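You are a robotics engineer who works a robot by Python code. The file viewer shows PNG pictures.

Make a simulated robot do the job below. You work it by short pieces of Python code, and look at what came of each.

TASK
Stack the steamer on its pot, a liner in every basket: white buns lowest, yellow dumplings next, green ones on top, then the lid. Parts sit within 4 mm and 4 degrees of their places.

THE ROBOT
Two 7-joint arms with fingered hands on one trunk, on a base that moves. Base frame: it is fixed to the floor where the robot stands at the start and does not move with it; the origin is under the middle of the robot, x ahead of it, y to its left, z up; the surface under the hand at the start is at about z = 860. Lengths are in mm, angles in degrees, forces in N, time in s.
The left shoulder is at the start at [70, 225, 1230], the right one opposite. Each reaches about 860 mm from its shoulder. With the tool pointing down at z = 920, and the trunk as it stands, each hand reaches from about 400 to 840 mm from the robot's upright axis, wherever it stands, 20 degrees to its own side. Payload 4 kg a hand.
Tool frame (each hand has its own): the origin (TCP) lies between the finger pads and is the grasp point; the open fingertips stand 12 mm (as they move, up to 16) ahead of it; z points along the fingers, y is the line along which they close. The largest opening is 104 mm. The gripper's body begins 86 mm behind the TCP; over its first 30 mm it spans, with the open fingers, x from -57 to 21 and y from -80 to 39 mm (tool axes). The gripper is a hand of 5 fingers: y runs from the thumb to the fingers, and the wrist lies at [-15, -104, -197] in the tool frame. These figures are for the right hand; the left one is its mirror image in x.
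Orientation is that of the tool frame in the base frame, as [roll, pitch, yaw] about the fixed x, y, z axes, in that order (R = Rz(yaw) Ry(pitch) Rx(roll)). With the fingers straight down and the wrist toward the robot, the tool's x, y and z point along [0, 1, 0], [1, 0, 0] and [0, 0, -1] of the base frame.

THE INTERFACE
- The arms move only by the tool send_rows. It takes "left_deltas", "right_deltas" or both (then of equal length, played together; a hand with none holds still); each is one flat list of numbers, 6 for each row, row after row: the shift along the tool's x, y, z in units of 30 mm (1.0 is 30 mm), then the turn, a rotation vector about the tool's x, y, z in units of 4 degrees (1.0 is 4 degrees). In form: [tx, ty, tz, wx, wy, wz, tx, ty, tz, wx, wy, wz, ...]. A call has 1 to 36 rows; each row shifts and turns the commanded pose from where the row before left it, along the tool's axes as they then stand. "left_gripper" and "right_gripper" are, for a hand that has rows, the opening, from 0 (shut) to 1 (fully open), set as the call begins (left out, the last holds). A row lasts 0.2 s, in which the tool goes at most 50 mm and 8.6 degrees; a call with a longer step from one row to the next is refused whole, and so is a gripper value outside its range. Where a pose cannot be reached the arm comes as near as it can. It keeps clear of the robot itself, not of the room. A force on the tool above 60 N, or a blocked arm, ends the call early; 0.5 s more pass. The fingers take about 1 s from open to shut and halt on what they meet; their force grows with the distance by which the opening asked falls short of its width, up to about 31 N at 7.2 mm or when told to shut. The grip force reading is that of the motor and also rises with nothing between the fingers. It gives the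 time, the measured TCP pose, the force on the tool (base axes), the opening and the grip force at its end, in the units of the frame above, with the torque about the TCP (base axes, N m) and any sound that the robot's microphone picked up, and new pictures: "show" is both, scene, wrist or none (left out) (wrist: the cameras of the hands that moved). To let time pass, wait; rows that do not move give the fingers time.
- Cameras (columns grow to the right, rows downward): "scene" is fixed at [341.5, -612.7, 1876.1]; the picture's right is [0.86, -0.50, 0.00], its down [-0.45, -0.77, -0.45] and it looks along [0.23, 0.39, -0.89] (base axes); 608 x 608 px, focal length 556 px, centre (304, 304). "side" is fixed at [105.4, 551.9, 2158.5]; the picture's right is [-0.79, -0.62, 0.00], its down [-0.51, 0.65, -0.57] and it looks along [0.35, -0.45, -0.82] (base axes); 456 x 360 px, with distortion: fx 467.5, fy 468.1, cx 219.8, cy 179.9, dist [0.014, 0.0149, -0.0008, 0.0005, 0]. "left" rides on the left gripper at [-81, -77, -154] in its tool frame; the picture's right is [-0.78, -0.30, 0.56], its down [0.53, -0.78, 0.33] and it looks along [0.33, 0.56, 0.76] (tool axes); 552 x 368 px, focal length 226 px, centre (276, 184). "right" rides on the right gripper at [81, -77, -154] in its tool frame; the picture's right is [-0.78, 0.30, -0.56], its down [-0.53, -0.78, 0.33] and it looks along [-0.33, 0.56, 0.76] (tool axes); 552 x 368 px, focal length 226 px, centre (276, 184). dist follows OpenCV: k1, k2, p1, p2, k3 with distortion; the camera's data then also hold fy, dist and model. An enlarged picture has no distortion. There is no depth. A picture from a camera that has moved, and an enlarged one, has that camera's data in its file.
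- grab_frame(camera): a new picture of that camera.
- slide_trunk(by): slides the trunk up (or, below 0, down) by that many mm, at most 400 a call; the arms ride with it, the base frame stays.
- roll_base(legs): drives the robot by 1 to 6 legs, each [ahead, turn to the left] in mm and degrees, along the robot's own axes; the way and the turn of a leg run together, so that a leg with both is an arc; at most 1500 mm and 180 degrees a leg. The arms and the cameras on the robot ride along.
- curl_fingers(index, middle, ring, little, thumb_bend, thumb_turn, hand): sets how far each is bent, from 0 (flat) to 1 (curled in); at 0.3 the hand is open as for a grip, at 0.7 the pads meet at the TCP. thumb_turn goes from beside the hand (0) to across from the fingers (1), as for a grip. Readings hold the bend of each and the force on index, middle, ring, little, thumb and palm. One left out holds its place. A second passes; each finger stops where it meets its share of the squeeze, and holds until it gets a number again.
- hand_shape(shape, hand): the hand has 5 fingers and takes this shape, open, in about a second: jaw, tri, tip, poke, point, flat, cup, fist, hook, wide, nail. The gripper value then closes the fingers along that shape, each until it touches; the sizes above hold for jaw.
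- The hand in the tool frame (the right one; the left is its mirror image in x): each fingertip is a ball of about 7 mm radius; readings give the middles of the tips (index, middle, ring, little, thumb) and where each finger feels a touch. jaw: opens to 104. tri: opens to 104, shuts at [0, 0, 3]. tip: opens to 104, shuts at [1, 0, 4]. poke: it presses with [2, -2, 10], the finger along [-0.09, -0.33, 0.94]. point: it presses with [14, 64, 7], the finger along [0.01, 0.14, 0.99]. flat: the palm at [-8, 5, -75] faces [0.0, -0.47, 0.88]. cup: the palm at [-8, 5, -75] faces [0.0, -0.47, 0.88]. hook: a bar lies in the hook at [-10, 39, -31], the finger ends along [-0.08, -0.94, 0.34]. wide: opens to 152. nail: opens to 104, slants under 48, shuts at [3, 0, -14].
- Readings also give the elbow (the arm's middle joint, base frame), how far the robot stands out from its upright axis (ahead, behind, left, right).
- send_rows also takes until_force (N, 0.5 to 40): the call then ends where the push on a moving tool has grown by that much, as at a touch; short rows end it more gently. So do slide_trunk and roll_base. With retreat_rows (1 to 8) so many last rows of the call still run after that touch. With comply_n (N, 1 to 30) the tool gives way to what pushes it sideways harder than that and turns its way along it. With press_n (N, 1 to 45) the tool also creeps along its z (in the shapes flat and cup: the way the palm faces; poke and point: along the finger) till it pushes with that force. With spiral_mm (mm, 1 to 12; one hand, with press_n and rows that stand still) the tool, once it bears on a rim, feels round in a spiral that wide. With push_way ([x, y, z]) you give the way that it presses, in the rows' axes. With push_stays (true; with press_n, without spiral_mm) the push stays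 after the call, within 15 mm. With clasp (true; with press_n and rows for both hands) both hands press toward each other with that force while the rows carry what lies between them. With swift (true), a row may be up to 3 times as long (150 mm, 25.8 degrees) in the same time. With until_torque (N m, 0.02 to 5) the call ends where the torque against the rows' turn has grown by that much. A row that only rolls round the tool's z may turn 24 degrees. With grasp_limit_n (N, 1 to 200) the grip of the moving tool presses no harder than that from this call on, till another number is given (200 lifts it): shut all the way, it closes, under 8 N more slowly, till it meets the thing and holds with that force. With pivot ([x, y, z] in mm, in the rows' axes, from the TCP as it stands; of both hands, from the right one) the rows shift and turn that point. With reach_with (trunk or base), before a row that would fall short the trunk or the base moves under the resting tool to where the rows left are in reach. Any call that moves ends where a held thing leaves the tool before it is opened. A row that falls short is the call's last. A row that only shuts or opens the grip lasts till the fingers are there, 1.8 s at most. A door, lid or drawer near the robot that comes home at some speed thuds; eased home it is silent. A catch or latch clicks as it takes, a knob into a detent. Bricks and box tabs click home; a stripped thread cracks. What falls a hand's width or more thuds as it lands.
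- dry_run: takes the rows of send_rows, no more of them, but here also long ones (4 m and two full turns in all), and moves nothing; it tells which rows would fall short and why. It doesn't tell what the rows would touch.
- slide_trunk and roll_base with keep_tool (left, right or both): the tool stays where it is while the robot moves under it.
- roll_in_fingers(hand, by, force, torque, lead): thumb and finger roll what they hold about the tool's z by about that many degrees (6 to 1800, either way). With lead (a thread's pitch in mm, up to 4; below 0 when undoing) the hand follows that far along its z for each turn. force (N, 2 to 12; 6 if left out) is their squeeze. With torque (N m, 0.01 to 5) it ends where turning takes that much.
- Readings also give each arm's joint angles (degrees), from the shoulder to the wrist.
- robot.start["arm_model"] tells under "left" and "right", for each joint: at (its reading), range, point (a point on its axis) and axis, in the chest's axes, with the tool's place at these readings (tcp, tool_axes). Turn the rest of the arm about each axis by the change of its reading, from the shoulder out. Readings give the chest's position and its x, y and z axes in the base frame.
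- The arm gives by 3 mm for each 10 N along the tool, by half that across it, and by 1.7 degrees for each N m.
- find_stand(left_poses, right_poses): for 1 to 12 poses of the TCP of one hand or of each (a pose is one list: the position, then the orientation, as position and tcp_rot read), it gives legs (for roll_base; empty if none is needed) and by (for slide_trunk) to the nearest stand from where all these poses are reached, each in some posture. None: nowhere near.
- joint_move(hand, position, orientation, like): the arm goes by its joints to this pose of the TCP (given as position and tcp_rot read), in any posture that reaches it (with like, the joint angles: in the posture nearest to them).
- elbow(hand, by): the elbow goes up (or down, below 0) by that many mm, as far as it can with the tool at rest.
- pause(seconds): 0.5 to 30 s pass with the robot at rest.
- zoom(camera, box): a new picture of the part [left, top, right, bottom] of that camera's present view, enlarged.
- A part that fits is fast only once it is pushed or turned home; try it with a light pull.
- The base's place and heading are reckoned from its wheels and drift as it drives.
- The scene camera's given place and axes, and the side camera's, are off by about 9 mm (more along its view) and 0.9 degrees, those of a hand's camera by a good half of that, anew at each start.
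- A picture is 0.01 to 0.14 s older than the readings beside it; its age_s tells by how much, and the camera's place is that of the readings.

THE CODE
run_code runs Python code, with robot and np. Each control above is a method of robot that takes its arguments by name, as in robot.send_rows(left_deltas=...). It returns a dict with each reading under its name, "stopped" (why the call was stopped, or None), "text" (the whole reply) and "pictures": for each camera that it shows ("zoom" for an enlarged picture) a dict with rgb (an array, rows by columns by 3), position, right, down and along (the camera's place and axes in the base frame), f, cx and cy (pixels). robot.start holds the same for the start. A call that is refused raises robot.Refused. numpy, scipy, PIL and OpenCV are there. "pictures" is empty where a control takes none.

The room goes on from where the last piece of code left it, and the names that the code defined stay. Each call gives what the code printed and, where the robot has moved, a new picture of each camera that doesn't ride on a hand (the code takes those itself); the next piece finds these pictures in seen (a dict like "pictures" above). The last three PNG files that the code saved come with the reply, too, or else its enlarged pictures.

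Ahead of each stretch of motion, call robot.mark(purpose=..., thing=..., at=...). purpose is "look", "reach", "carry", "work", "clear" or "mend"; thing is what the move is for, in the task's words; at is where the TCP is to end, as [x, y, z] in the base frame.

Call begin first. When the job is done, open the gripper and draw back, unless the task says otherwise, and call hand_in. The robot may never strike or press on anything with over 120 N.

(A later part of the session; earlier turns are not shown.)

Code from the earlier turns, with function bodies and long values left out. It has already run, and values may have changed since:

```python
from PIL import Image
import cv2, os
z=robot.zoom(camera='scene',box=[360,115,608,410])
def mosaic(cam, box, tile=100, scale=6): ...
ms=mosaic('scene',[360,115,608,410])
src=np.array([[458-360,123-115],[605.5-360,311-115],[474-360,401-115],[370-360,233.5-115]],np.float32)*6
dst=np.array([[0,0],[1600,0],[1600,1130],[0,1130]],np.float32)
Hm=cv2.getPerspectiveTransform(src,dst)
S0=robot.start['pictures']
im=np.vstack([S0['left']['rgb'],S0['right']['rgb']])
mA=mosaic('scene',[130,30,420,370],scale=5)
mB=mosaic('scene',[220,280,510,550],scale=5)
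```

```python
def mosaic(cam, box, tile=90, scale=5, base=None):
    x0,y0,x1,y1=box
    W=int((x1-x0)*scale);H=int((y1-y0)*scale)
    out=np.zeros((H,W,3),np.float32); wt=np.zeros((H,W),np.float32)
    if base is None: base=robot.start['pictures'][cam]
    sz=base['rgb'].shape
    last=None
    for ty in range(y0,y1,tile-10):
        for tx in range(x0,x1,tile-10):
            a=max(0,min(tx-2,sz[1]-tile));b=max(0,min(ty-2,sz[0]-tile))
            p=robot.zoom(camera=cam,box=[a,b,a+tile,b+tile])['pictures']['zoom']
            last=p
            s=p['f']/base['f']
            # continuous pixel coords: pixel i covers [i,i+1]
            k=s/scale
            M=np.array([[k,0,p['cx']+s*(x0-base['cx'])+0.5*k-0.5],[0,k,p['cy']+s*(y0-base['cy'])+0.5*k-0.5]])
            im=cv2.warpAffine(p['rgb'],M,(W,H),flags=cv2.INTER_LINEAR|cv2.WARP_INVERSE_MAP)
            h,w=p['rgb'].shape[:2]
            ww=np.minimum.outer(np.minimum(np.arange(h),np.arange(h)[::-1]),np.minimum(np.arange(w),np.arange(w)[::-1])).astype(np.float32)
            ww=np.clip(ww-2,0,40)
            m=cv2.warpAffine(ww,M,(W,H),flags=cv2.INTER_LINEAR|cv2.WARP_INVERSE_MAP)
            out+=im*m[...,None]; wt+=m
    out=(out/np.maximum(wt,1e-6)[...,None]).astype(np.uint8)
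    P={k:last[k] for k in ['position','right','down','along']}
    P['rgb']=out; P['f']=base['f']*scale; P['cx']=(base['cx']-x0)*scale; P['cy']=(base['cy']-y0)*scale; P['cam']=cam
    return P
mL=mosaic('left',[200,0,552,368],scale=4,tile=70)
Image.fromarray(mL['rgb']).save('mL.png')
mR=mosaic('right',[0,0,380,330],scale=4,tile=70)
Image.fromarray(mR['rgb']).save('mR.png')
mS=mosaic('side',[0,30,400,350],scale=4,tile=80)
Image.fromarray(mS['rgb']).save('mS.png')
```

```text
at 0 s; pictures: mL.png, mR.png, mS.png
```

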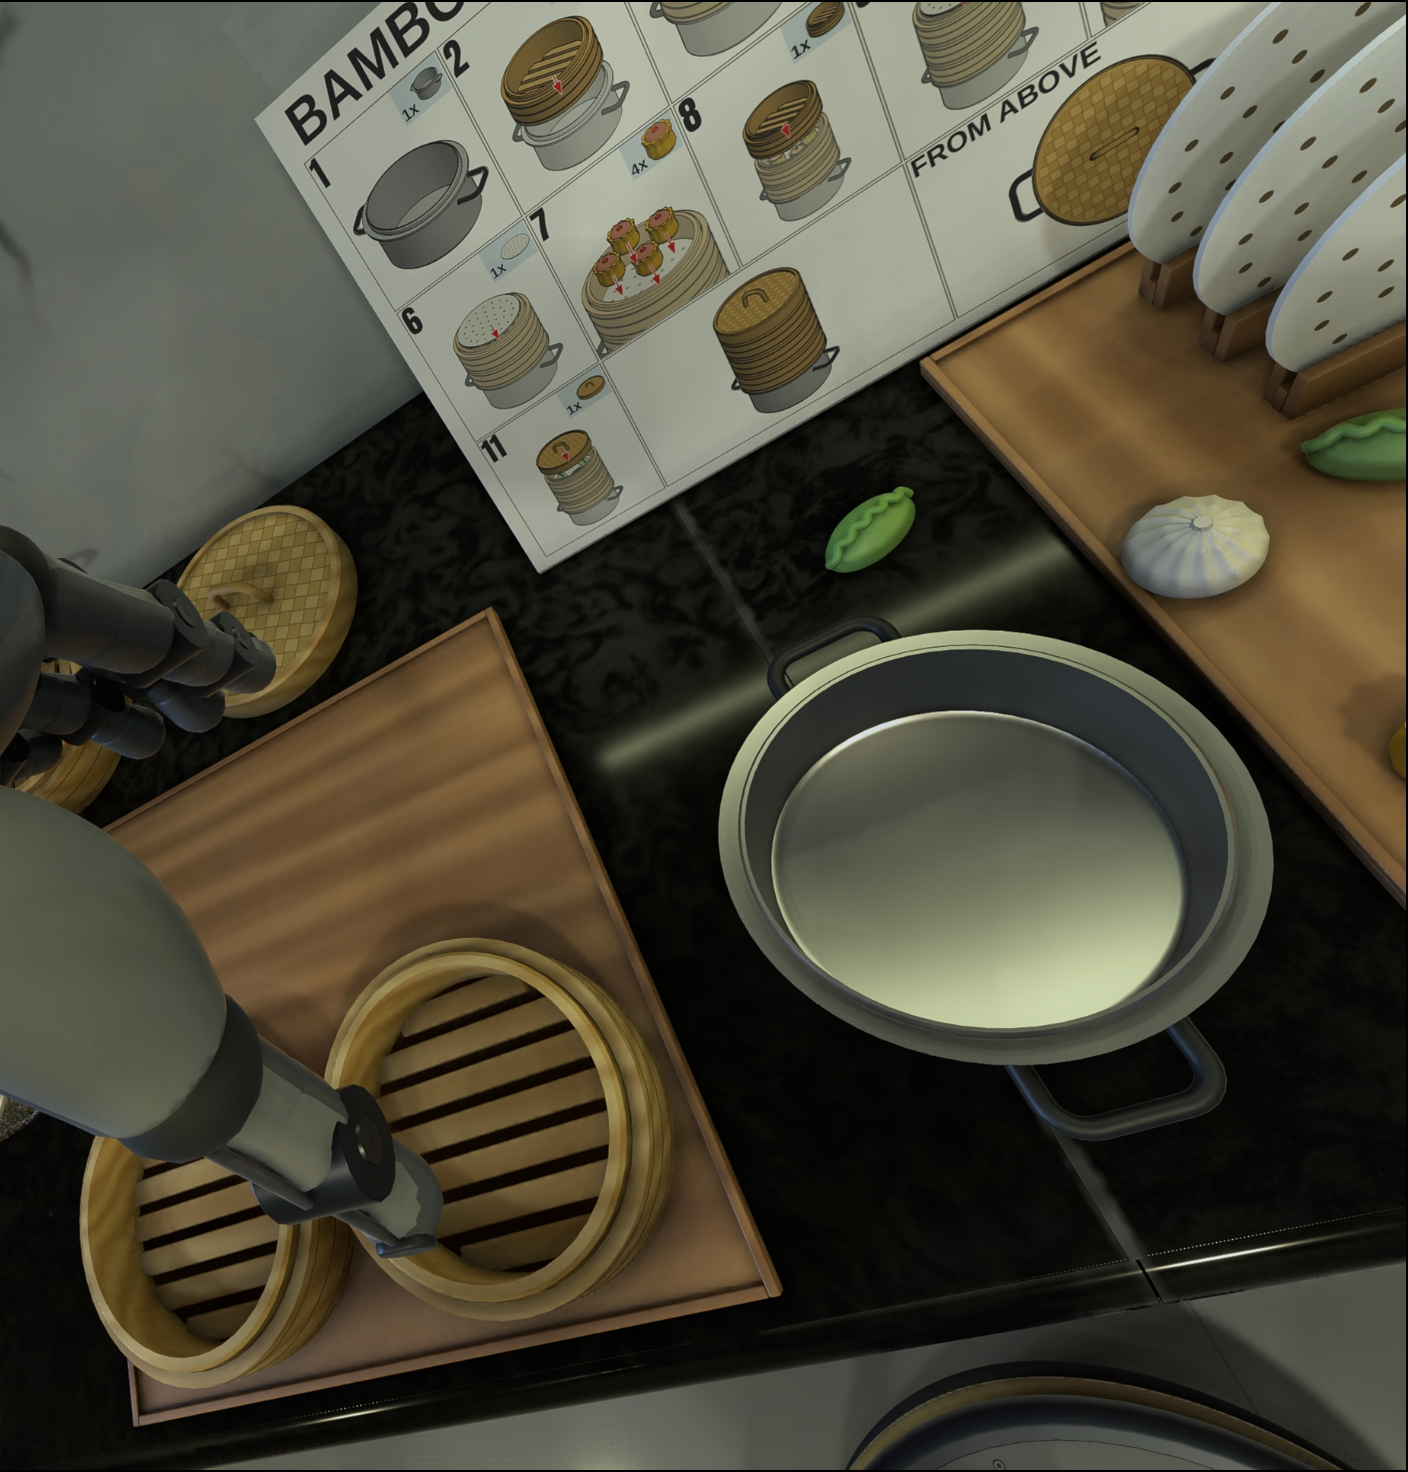

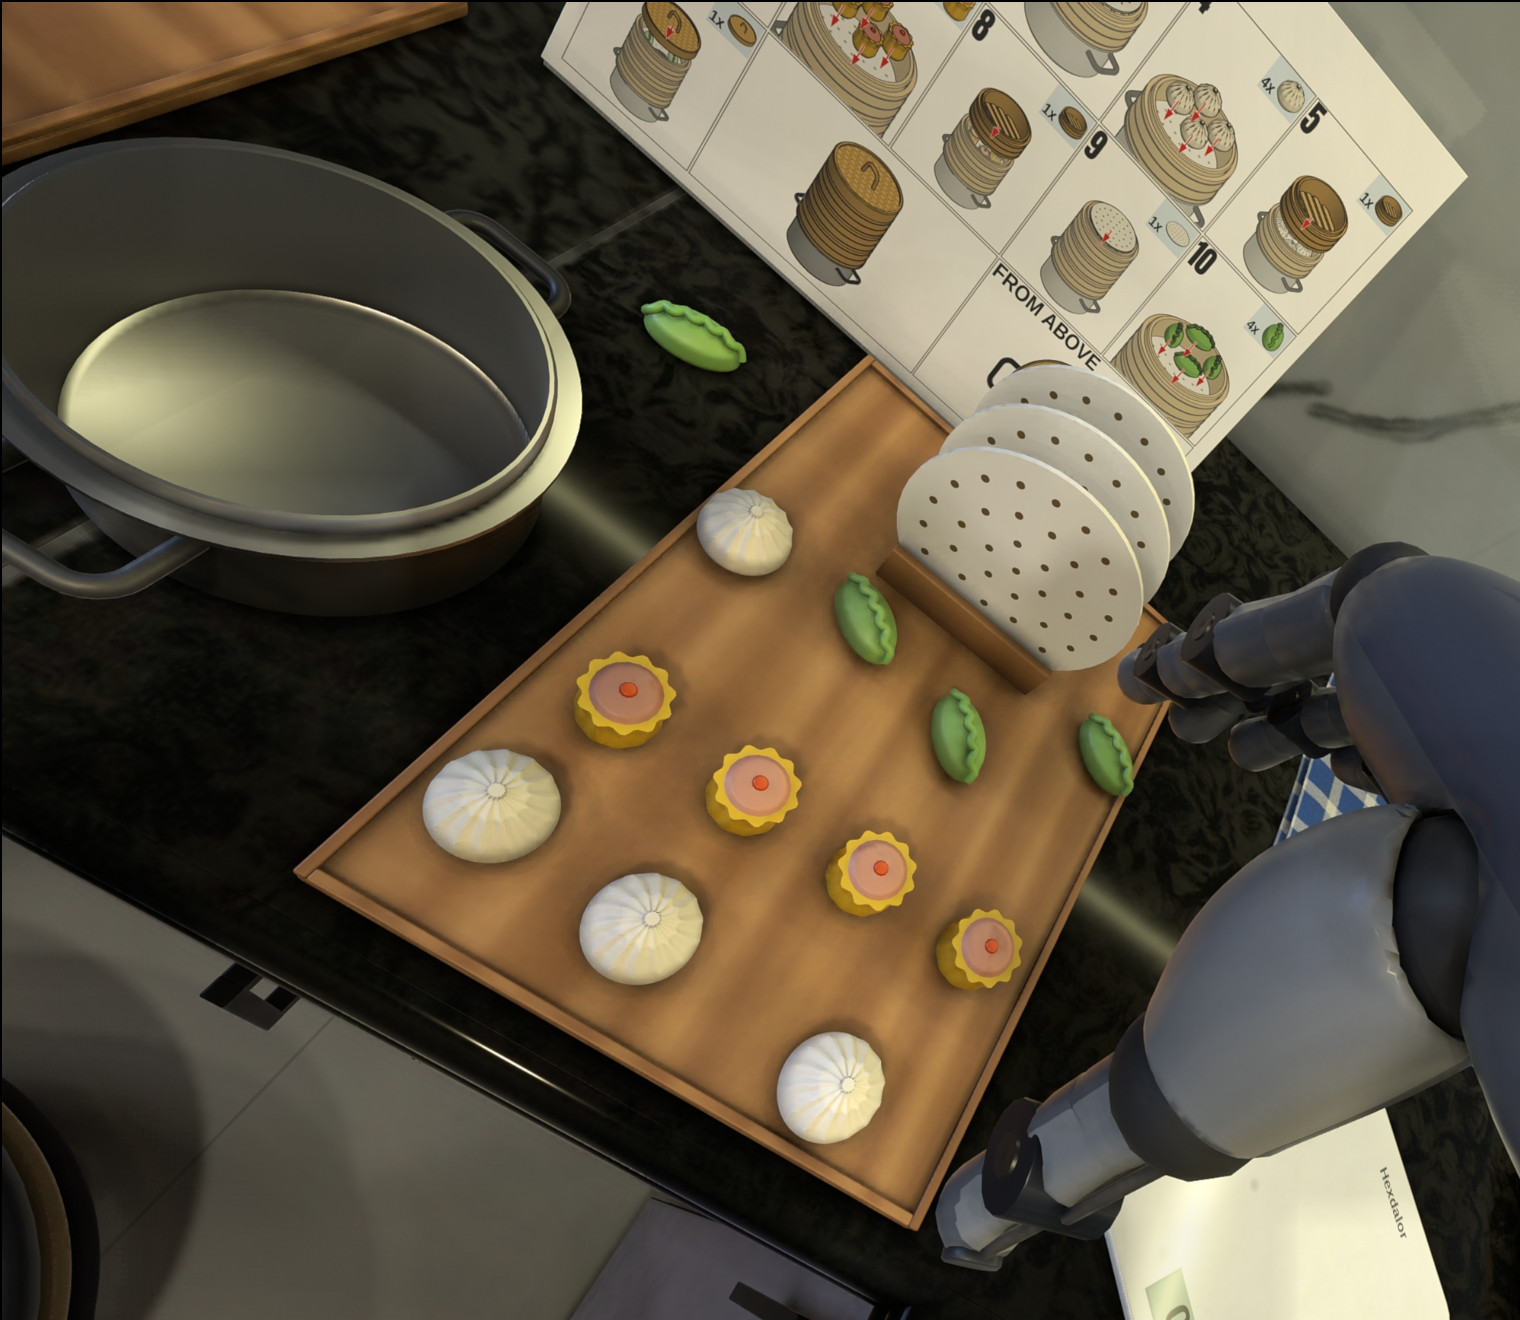

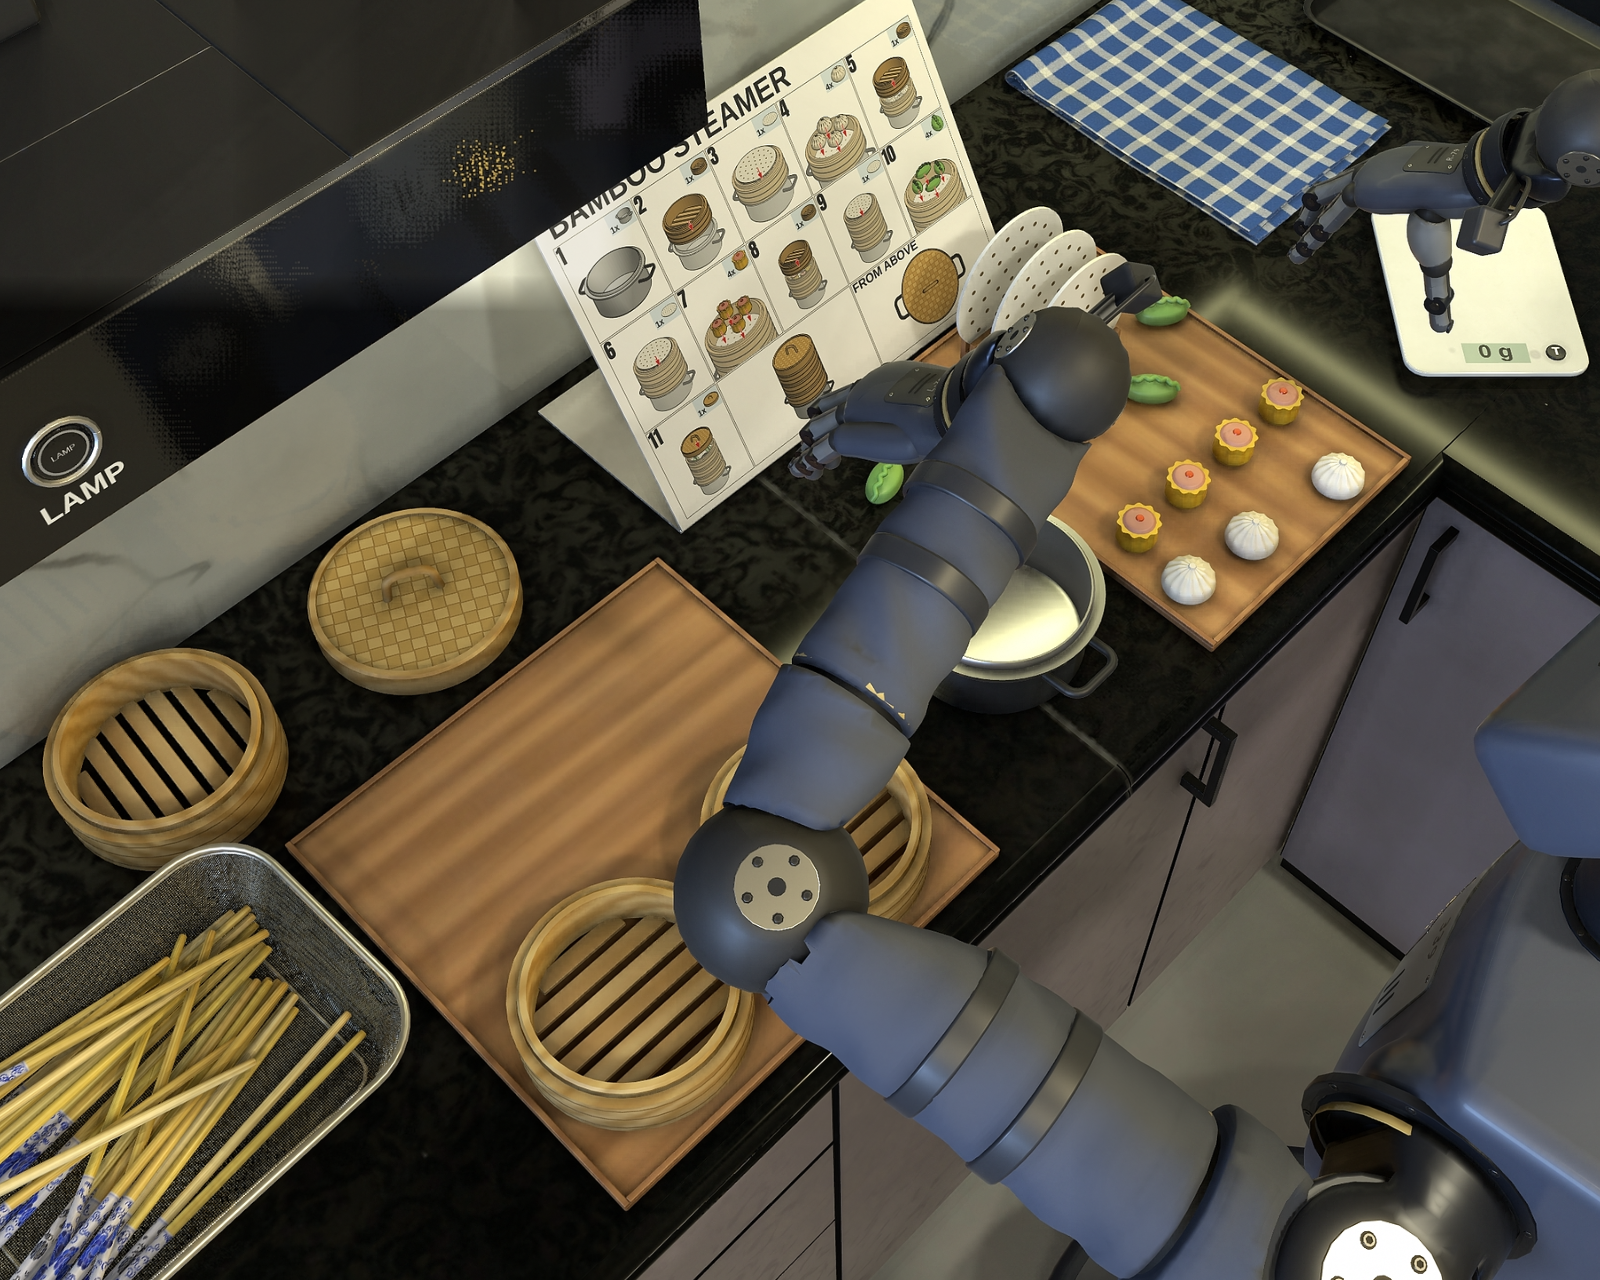

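```python
from scipy.spatial.transform import Rotation as Rot
from scipy.optimize import least_squares
np.set_printoptions(precision=2,suppress=True,linewidth=160)
mA['cam']='scene'; mB['cam']='scene'; ms['cam']='scene'
CAMS=['scene','side','left','right']
CORR={c:np.zeros(6) for c in CAMS}   # [t(3) in cam axes, rotvec deg(3) in cam axes]
def campose(P,corr=None):
    c=(corr or CORR)[P['cam']]
    R=np.array([P['right'],P['down'],P['along']],float).T
    U,_,Vt=np.linalg.svd(R); R=U@Vt
    return np.array(P['position'],float)+R@c[:3], R@Rot.from_rotvec(np.radians(c[3:])).as_matrix()
def proj(P,X,corr=None):
    t,R=campose(P,corr); q=(np.asarray(X,float)-t)@R
    return np.stack([P['cx']+P['f']*q[...,0]/q[...,2],P['cy']+P['f']*q[...,1]/q[...,2]],-1)
def ray(P,uv,corr=None):
    t,R=campose(P,corr); uv=np.asarray(uv,float)
    d=np.stack([(uv[...,0]-P['cx'])/P['f'],(uv[...,1]-P['cy'])/P['f'],np.ones(uv.shape[:-1])],-1)@R.T
    return t,d/np.linalg.norm(d,axis=-1,keepdims=True)
def onz(P,uv,z,corr=None):
    t,d=ray(P,uv,corr); return t+d*((z-t[2])/d[...,2])[...,None]
def tri(obs,corr=None):
    A=np.zeros((3,3));b=np.zeros(3)
    for P,uv in obs:
        t,d=ray(P,uv,corr); M=np.eye(3)-np.outer(d,d); A+=M;b+=M@t
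    return np.linalg.solve(A,b)
OBS={
'TLfl':[(mA,(793,373)),(mS,(287,846))],
'TLfr':[(mA,(1145,945)),(mS,(657,559)),(mL,(490,608))],
'TLnr':[(mA,(311,1272)),(mS,(998,851)),(mL,(779,1295))],
'TLnl':[(mA,(38,630)),(mS,(626,1203)),(mL,(134,1425))],
'TRnl':[(mB,(96,579)),(mR,(294,873)),(mS,(1213,645))],
'TRnr':[(mB,(406,1303)),(mR,(918,1227)),(mS,(1411,457))],
'TRfl':[(mB,(995,184)),(mR,(872,355)),(mL,(921,361))],
'Y1':[(mB,(422,524)),(mR,(628,689)),(mS,(1139,518))],
'Y2':[(mR,(760,783)),(mS,(1189,475))],
'Y3':[(mB,(580,852)),(mR,(880,868)),(mS,(1237,433))],
'Y4':[(mB,(666,1030)),(mR,(991,946)),(mS,(1283,392))],
'W1':[(mB,(257,574)),(mR,(496,790)),(mS,(1191,565))],
'W2':[(mR,(652,918)),(mS,(1254,520))],
'W3':[(mB,(403,1063)),(mR,(847,1084)),(mS,(1341,461))],
'W4':[(mB,(672,369)),(mR,(756,511)),(mL,(1201,522))],
'SHbl':[(mA,(1200,1008)),(mL,(538,571)),(mR,(542,58)),(mS,(681,529))],
}
for k,o in OBS.items():
    X=tri(o); print(k,X,[np.round(proj(P,X)-uv,1).tolist() for P,uv in o])
def crops(items,half=40,sc=4,cols=6,name='crops.png'):
    tiles=[]
    for lab,P,uv in items:
        M=np.array([[1/sc,0,uv[0]-half+0.5/sc-0.5],[0,1/sc,uv[1]-half+0.5/sc-0.5]])
        t=cv2.warpAffine(P['rgb'],M,(2*half*sc,2*half*sc),flags=cv2.INTER_CUBIC|cv2.WARP_INVERSE_MAP)
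        t=np.ascontiguousarray(t); c=half*sc
        for a,b in [((c-25,c),(c-6,c)),((c+6,c),(c+25,c)),((c,c-25),(c,c-6)),((c,c+6),(c,c+25))]:
            cv2.line(t,a,b,(0,255,255),1)
        cv2.putText(t,lab,(3,14),0,0.5,(255,255,0),1); tiles.append(t)
    while len(tiles)%cols: tiles.append(np.zeros_like(tiles[0]))
    Image.fromarray(np.vstack([np.hstack(tiles[i:i+cols]) for i in range(0,len(tiles),cols)])).save(name)
crops([(k+' '+P['cam'],P,uv) for k,o in OBS.items() for P,uv in o],half=20,sc=5,cols=8)
```

```text
TLfl [848.96 316.52 879.25] [[15.6, -16.6], [11.1, 9.4]]
TLfr [812.47 -61.48 877.54] [[20.7, -8.1], [9.4, 2.7], [-6.4, 8.0]]
TLnr [427.68 -20.73 868.49] [[16.8, -5.8], [10.2, 3.4], [-9.2, 1.8]]
TLnl [467.24 355.29 872.71] [[20.3, -14.7], [12.4, 8.4], [-0.0, 3.5]]
TRnl [ 401.02 -281.05  868.18] [[15.0, -4.9], [-7.6, -3.4], [6.6, 2.8]]
TRnr [ 372.68 -556.36  873.01] [[9.5, -0.4], [-10.5, -1.6], [3.9, -2.2]]
TRfl [ 774.8  -323.99  890.4 ] [[8.3, -0.3], [-3.6, -5.0], [6.8, 3.4]]
Y1 [ 512.64 -332.69  897.53] [[16.1, -4.9], [-8.7, -2.1], [5.9, 1.9]]
Y2 [ 511.34 -402.74  888.42] [[1.4, -1.6], [0.7, 0.8]]
Y3 [ 498.1  -463.37  898.63] [[12.6, -2.5], [-8.7, -2.1], [4.9, -0.3]]
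Y4 [ 491.09 -528.41  899.72] [[10.9, -2.3], [-8.5, -2.3], [4.8, -1.1]]
W1 [ 451.23 -318.54  897.15] [[16.0, -5.3], [-8.2, -2.8], [6.5, 2.5]]
W2 [ 439.52 -394.8   889.68] [[3.5, -5.9], [2.5, 1.8]]
W3 [ 410.03 -492.6   898.18] [[12.9, -3.9], [-8.1, -3.7], [6.2, 0.1]]
W4 [ 617.86 -331.68  913.29] [[9.6, -2.8], [-2.1, -3.3], [9.2, 7.2]]
SHbl [819.07 -99.78 871.47] [[25.4, -6.3], [-4.9, 7.7], [-3.9, -6.0], [10.1, 4.3]]
at 0 s; pictures: crops.png
```

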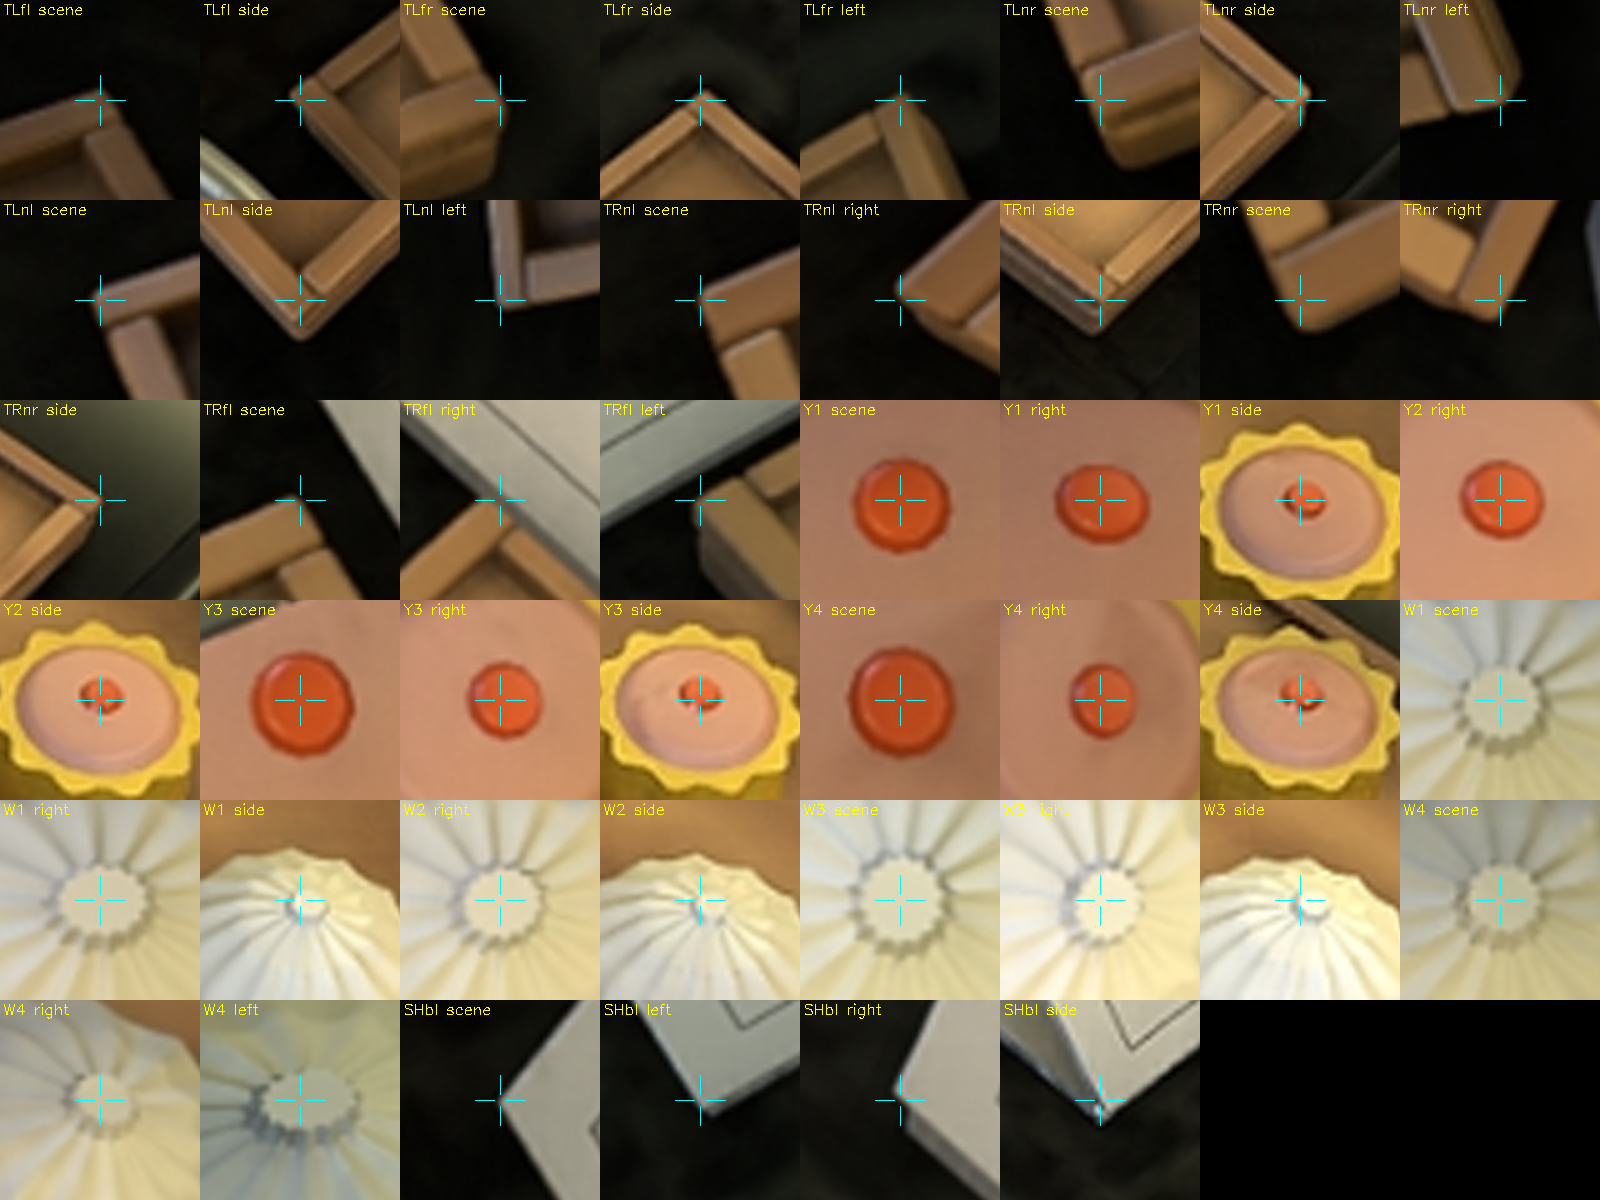

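```python
OBS['TRnr']=[(mB,(406,1298)),(mR,(916,1229)),(mS,(1410,457))]
OBS['TLnr']=[(mA,(309,1268)),(mS,(999,850)),(mL,(780,1295))]
OBS['TRnl']=[(mB,(95,579)),(mR,(294,870)),(mS,(1213,645))]
OBS['TRfl']=[(mB,(995,183)),(mR,(872,354)),(mL,(920,360))]
OBS['SHbl']=[(mA,(1200,1008)),(mL,(538,571)),(mR,(541,56)),(mS,(681,529))]
OBS['W1'][2]=(mS,(1192,565));OBS['W2'][1]=(mS,(1255,520.5));OBS['W3'][2]=(mS,(1343,461));OBS['W3'][1]=(mR,(848,1084));OBS['W4'][2]=(mL,(1202,522))
OBS['Y1'][2]=(mS,(1140,517))
GROUPS=[['TLfl','TLfr','TLnr','TLnl'],['TRnl','TRnr','TRfl'],['Y1','Y2','Y3','Y4'],['W1','W2','W3','W4']]
KNOWN=[]  # (P,uv,X,sigma_px)
def BA(verbose=True):
    names=list(OBS)
    x0=np.concatenate([CORR[c] for c in CAMS]+[tri(OBS[n]) for n in names])
    def unpack(x):
        return {c:x[6*i:6*i+6] for i,c in enumerate(CAMS)},{n:x[24+3*i:27+3*i] for i,n in enumerate(names)}
    def res(x):
        co,pt=unpack(x); r=[]
        for c in CAMS:
            k=1 if c in('scene','side') else 0.55
            r+=list(co[c]/(k*np.array([5,5,8,.52,.52,.52])))
        for n in names:
            for P,uv in OBS[n]: r+=list((proj(P,pt[n],co)-uv)/1.0)
        for g in GROUPS:
            zs=np.array([pt[n][2] for n in g]); r+=list((zs-zs.mean())/0.3)
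        for P,uv,X,s in KNOWN: r+=list((proj(P,X,co)-uv)/s)
        return np.array(r)
    s=least_squares(res,x0,loss='soft_l1',f_scale=2)
    co,pt=unpack(s.x)
    cov=np.linalg.inv(s.jac.T@s.jac); sd=np.sqrt(np.diag(cov))
    for i,c in enumerate(CAMS):
        CORR[c]=co[c].copy()
        if verbose: print(c,co[c],sd[6*i:6*i+6])
    if verbose:
        for i,n in enumerate(names): print(n,pt[n],sd[24+3*i:27+3*i],[np.round(proj(P,pt[n])-uv,1).tolist() for P,uv in OBS[n]])
    return pt
PT=BA()
def Rm(rpy): return Rot.from_euler('xyz',rpy,degrees=True).as_matrix()
def tips(st,h): return np.array(st[h+'_position'])+np.array(st[h+'_fingertips'])@Rm(st[h+'_tcp_rot']).T
st=robot.start
items=[]
for h,Ps in [('left',[mA,mL,mS]),('right',[mR,mS])]:
    T=tips(st,h)
    for P in Ps:
        im=P['rgb'].copy()
        for X in T:
            uv=proj(P,X); t,R=campose(P); 
            d=(X-t)/np.linalg.norm(X-t); a=np.cross(d,[0,0,1]);a/=np.linalg.norm(a);b=np.cross(d,a)
            th=np.linspace(0,6.283,60)[:,None]
            q=proj(P,X+7*(np.cos(th)*a+np.sin(th)*b))
            cv2.polylines(im,[np.int32((q-0.5)*16)],True,(255,0,0),1,cv2.LINE_AA,4)
        Q=dict(P);Q['rgb']=im
        for i in [0,4]: items.append((h+str(i)+P['cam'],Q,proj(P,T[i])))
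crops(items,half=60,sc=3,cols=4)
```

```text
scene [ 0.65 -2.83 -9.2  -0.09  0.52  0.44] [3.17 2.94 4.46 0.14 0.15 0.17]
side [ 1.87 -2.9   5.19 -0.01  0.22 -0.48] [3.96 4.48 6.98 0.17 0.15 0.17]
left [-0.82  3.22  4.2   0.18  0.04 -0.12] [2.13 2.35 3.01 0.18 0.19 0.16]
right [ 1.73  0.29  1.48  0.06 -0.11  0.12] [2.32 2.15 2.97 0.15 0.21 0.16]
TLfl [854.79 309.17 876.66] [4.54 4.43 4.56] [[-0.4, 0.4], [-0.7, -0.6]]
TLfr [815.6  -65.54 876.59] [4.05 2.84 4.55] [[-0.7, 0.2], [-0.1, -0.6], [-0.5, -0.9]]
TLnr [429.51 -24.83 876.72] [2.64 2.57 4.54] [[-0.6, 1.6], [-0.4, -0.4], [-1.0, -0.2]]
TLnl [469.81 347.84 876.65] [3.15 4.29 4.56] [[0.5, -0.9], [0.1, 0.1], [1.0, 0.6]]
TRnl [ 401.9  -285.64  876.81] [2.49 2.35 4.54] [[0.6, -0.8], [-0.4, 0.5], [1.2, -1.2]]
TRnr [ 374.   -559.14  876.97] [2.62 3.15 4.55] [[-0.8, 1.2], [-0.4, -1.4], [-0.9, -0.6]]
TRfl [ 788.69 -325.65  876.98] [3.93 2.68 4.54] [[0.6, 0.1], [-1.5, 0.2], [0.1, -0.1]]
Y1 [ 513.45 -337.17  901.35] [2.71 2.4  4.43] [[0.3, 0.4], [-0.0, 0.0], [-0.6, 1.3]]
Y2 [ 506.29 -402.63  901.23] [2.74 2.55 4.44] [[-0.1, -0.0], [0.1, -0.3]]
Y3 [ 499.38 -467.79  901.21] [2.74 2.76 4.44] [[-0.3, -0.1], [0.3, 0.1], [-0.3, -0.4]]
Y4 [ 492.54 -533.28  901.19] [2.77 3.02 4.44] [[-0.2, -0.3], [0.4, 0.4], [-0.2, -0.5]]
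W1 [ 451.71 -322.88  902.37] [2.55 2.35 4.37] [[0.2, 0.3], [-0.0, -0.3], [0.3, 0.8]]
W2 [ 435.34 -395.17  902.33] [2.56 2.5  4.37] [[0.1, -0.3], [0.6, 0.4]]
W3 [ 410.41 -496.72  902.31] [2.58 2.84 4.37] [[0.3, -0.8], [0.5, 1.0], [0.0, 0.5]]
W4 [ 626.12 -333.15  902.31] [3.12 2.48 4.36] [[0.2, -0.4], [0.1, 0.1], [0.3, 0.4]]
SHbl [ 820.89 -102.68  871.5 ] [4.07 2.79 4.64] [[0.2, -0.6], [0.2, 0.3], [0.9, -0.3], [1.1, 2.2]]
at 0 s; pictures: crops.png
```

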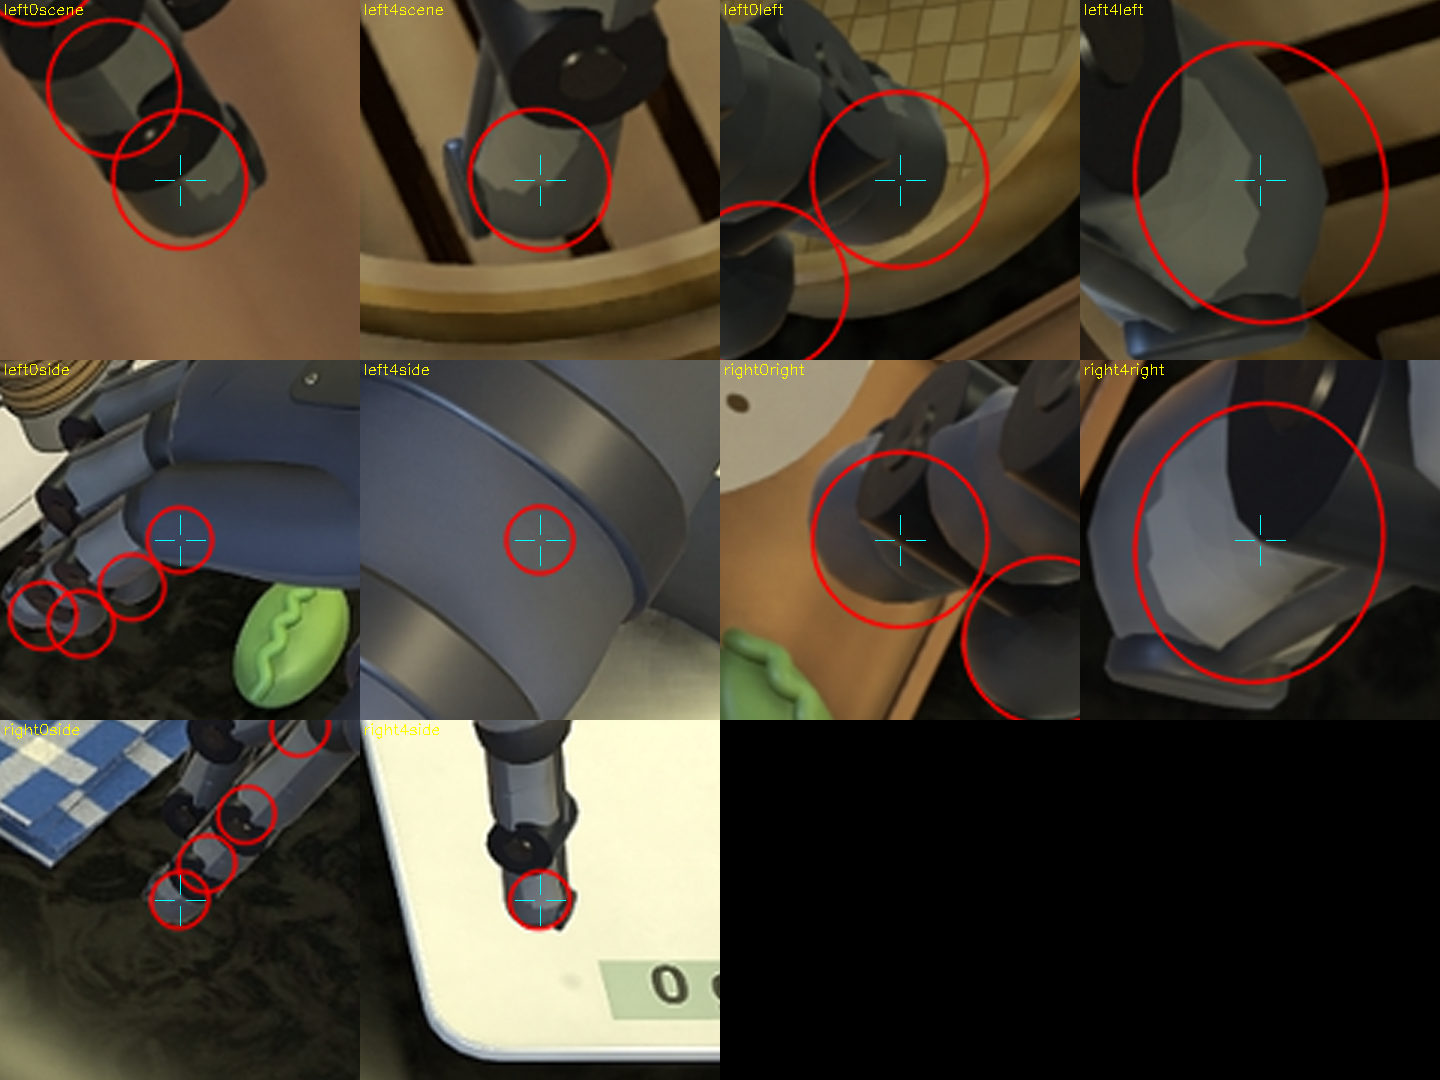

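```python
TLs=tips(st,'left');TRs=tips(st,'right')
KNOWN=[(mA,proj(mA,TLs[0])+[2,-3.3],TLs[0],3),(mA,proj(mA,TLs[4])+[0.3,-2.7],TLs[4],3),
(mL,proj(mL,TLs[0])+[-13,-7],TLs[0],5),(mL,proj(mL,TLs[4])+[-19,-3],TLs[4],9),
(mR,proj(mR,TRs[0])+[-2,-7],TRs[0],5),(mR,proj(mR,TRs[4])+[-13,-3],TRs[4],9),
(mS,proj(mS,TLs[2])+[-0.7,-4],TLs[2],2.5),(mS,proj(mS,TRs[0])+[-0.7,-1],TRs[0],1.5),(mS,proj(mS,TRs[4])+[-1.3,-0.7],TRs[4],1.5)]
PT=BA()
for P,uv,X,s in KNOWN: print(P['cam'],proj(P,X)-uv)
```

```text
scene [  1.3   -3.12 -10.64  -0.2    0.48   0.37] [2.32 2.21 2.33 0.13 0.14 0.1 ]
side [ 2.55 -0.46  4.49  0.03  0.23 -0.57] [3.28 3.45 4.19 0.14 0.14 0.11]
left [ 1.57  4.2   4.41  0.16 -0.04 -0.21] [1.09 1.05 1.12 0.15 0.15 0.11]
right [ 2.6   1.62  2.59  0.03 -0.2   0.05] [1.13 0.94 1.13 0.13 0.18 0.13]
TLfl [853.99 309.5  873.95] [2.11 2.4  2.31] [[-0.5, 0.3], [-0.6, -0.8]]
TLfr [815.51 -65.81 873.92] [1.84 1.16 2.28] [[-0.7, 0.3], [-0.3, -0.6], [-0.4, -0.8]]
TLnr [428.41 -25.59 874.06] [0.89 0.98 2.28] [[-0.2, 2.0], [-0.3, -0.4], [-1.3, 0.1]]
TLnl [468.21 347.9  873.96] [1.38 2.16 2.3 ] [[0.5, -0.9], [0.2, 0.1], [0.9, 0.6]]
TRnl [ 401.11 -286.83  874.35] [0.73 0.89 2.21] [[0.7, -1.0], [-0.3, 0.6], [1.2, -1.0]]
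TRnr [ 373.49 -561.3   874.51] [0.94 1.63 2.22] [[-0.7, 1.2], [-0.4, -1.4], [-0.8, -0.5]]
TRfl [ 788.96 -326.56  874.49] [1.88 0.95 2.21] [[0.5, 0.2], [-1.4, 0.1], [0.0, -0.3]]
Y1 [ 513.05 -338.42  899.09] [0.92 0.85 2.13] [[0.3, 0.4], [-0.1, 0.1], [-0.6, 1.2]]
Y2 [ 505.97 -404.08  898.96] [1.02 1.03 2.14] [[-0.1, 0.0], [0.0, -0.3]]
Y3 [ 499.14 -469.42  898.94] [1.01 1.19 2.14] [[-0.3, -0.0], [0.2, 0.0], [-0.4, -0.5]]
Y4 [ 492.38 -535.13  898.91] [1.07 1.42 2.14] [[-0.3, -0.3], [0.4, 0.3], [-0.2, -0.5]]
W1 [ 451.14 -324.15  900.09] [0.77 0.85 2.07] [[0.3, 0.2], [-0.1, -0.2], [0.2, 0.8]]
W2 [ 434.84 -396.7   900.04] [0.84 1.03 2.08] [[0.1, -0.3], [0.6, 0.4]]
W3 [ 409.95 -498.57  900.03] [0.87 1.34 2.08] [[0.4, -0.7], [0.4, 1.0], [0.1, 0.5]]
W4 [ 625.96 -334.24  900.02] [1.26 0.84 2.06] [[0.1, -0.3], [0.1, 0.1], [0.2, 0.1]]
SHbl [ 820.79 -103.06  869.04] [1.88 1.14 2.43] [[0.1, -0.7], [0.2, 0.4], [1.0, -0.3], [1.0, 2.0]]
scene [-1.25 -0.57]
scene [ 0.72 -1.6 ]
left [4.46 2.52]
left [ 5.67 -2.27]
right [0.15 0.8 ]
right [ 7.97 -2.17]
side [-0.25  1.64]
side [-0.09  0.09]
side [ 0.3  -0.13]
at 0 s; pictures: none, as the robot has not moved
```

```python
from scipy.ndimage import map_coordinates, gaussian_filter
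def circ(c,r,n=120,a0=0,a1=360):
    th=np.radians(np.linspace(a0,a1,n)); return np.stack([c[0]+r*np.cos(th),c[1]+r*np.sin(th),np.full(n,c[2])],1)
def fitcirc(obs,x0,fix={}):
    x0=np.array(x0,float)
    for k,v in fix.items(): x0[k]=v
    free=[i for i in range(4) if i not in fix]
    def res(p):
        x=x0.copy();x[free]=p; r=[]
        for P,uv in obs:
            q=onz(P,np.array(uv,float),x[2]); r+=list(np.hypot(q[:,0]-x[0],q[:,1]-x[1])-x[3])
        return np.array(r)
    s=least_squares(res,x0[free],loss='soft_l1',f_scale=0.4); x=x0.copy();x[free]=s.x
    return x,np.sqrt(np.mean(s.fun**2))
def draw(P,curves,box=None,sc=1,name=None,col=(255,0,0)):
    im=P['rgb']
    if box is None: box=[0,0,im.shape[1],im.shape[0]]
    box=[int(b) for b in box]
    M=np.array([[1/sc,0,box[0]+0.5/sc-0.5],[0,1/sc,box[1]+0.5/sc-0.5]])
    im=cv2.warpAffine(im,M,(int((box[2]-box[0])*sc),int((box[3]-box[1])*sc)),flags=cv2.INTER_CUBIC|cv2.WARP_INVERSE_MAP)
    im=np.ascontiguousarray(im)
    cols=[(255,0,0),(0,255,255),(0,255,0),(255,0,255),(80,120,255),(255,255,255)]
    for i,C in enumerate(curves):
        q=(proj(P,np.atleast_2d(C))-box[:2])*sc-0.5
        for p in q:
            if np.all(np.abs(p)<1e4): cv2.circle(im,tuple(np.int32(p*16)),20,cols[i%6],-1,cv2.LINE_AA,4)
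    if name: Image.fromarray(im).save(name)
    return im
def around(P,c,r):
    q=np.vstack([proj(P,circ([c[0],c[1],c[2]+dz],r)) for dz in(-60,20)])
    return [q[:,0].min(),q[:,1].min(),q[:,0].max(),q[:,1].max()]
def tile(ims,name,h=None,cols=2):
    H=max(i.shape[0] for i in ims);W=max(i.shape[1] for i in ims)
    ims=[np.pad(i,((0,H-i.shape[0]),(0,W-i.shape[1]),(0,0))) for i in ims]
    while len(ims)%cols: ims.append(np.zeros_like(ims[0]))
    Image.fromarray(np.vstack([np.hstack(ims[i:i+cols]) for i in range(0,len(ims),cols)])).save(name)
pf=fitcirc([(mA,[(532,1375),(984,1385),(765,1581)]),(mL,[(719,830),(1273,860),(975,630),(1020,1065)]),(mR,[(582,405),(350,558)])],[520,-170,940,85]);print('flange',pf)
pi_=fitcirc([(mA,[(560,1360),(952,1365),(760,1187),(765,1542)]),(mL,[(745,825),(1228,850),(975,649),(1005,1028)]),(mR,[(549,385),(340,516)])],[520,-170,940,75]);print('inner',pi_)
b1=fitcirc([(mA,[(266,950),(607,950),(435,806),(435,1088)]),(mL,[(610,1130),(470,966),(500,1277)])],[520,60,940,70]);print('b1 inner',b1)
b1o=fitcirc([(mA,[(249,950),(624,950),(440,790),(435,1104)]),(mL,[(627,1130),(470,952),(500,1295)])],[520,60,940,70]);print('b1 lip outer',b1o)
b2=fitcirc([(mA,[(127,650),(447,640),(280,762)]),(mS,[(530,995),(625,1083),(630,891)]),(mL,[(92,1215),(185,1358),(281,1240)])],[540,230,940,70]);print('b2 inner',b2)
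b3=fitcirc([(mA,[(851,205),(1139,210),(990,106),(1000,308)]),(mS,[(61,750),(252,725),(160,658),(150,818)])],[940,330,930,70]);print('b3 inner',b3)
ld=fitcirc([(mA,[(1005,580),(1373,580),(1185,440),(1190,724)]),(mS,[(308,600),(517,580),(420,508),(405,677)]),(mL,[(275,506),(342,580)])],[920,120,900,85]);print('lid',ld)
ims=[]
for P in [mA,mL,mR,mS]:
    b=around(P,pf[0],100); ims.append(draw(P,[circ(pf[0],pf[0][3]),circ(pi_[0],pi_[0][3])],b,sc=800/(b[2]-b[0])))
tile(ims,'t1.png')
ims=[]
for P,c in [(mA,b1),(mL,b1),(mA,b3),(mS,b3)]:
    b=around(P,c[0],95); ims.append(draw(P,[circ(c[0],c[0][3])],b,sc=800/(b[2]-b[0])))
tile(ims,'t2.png')
```

```text
flange (array([ 553.2 , -185.46,  929.82,   87.24]), np.float64(0.30326871478931877))
inner (array([ 552.89, -185.19,  938.18,   75.26]), np.float64(0.3847423647741516))
b1 inner (array([538.91,  62.23, 918.96,  71.59]), np.float64(0.8187461360550506))
b1 lip outer (array([538.82,  62.15, 918.65,  78.84]), np.float64(1.2407463840562927))
b2 inner (array([555.57, 240.87, 923.19,  70.62]), np.float64(0.6578697944868309))
b3 inner (array([974.93, 316.6 , 918.04,  70.79]), np.float64(0.722470246513109))
lid (array([941.63,  90.  , 887.23,  86.01]), np.float64(1.123976600160836))
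at 0 s; pictures: t1.png, t2.png
```

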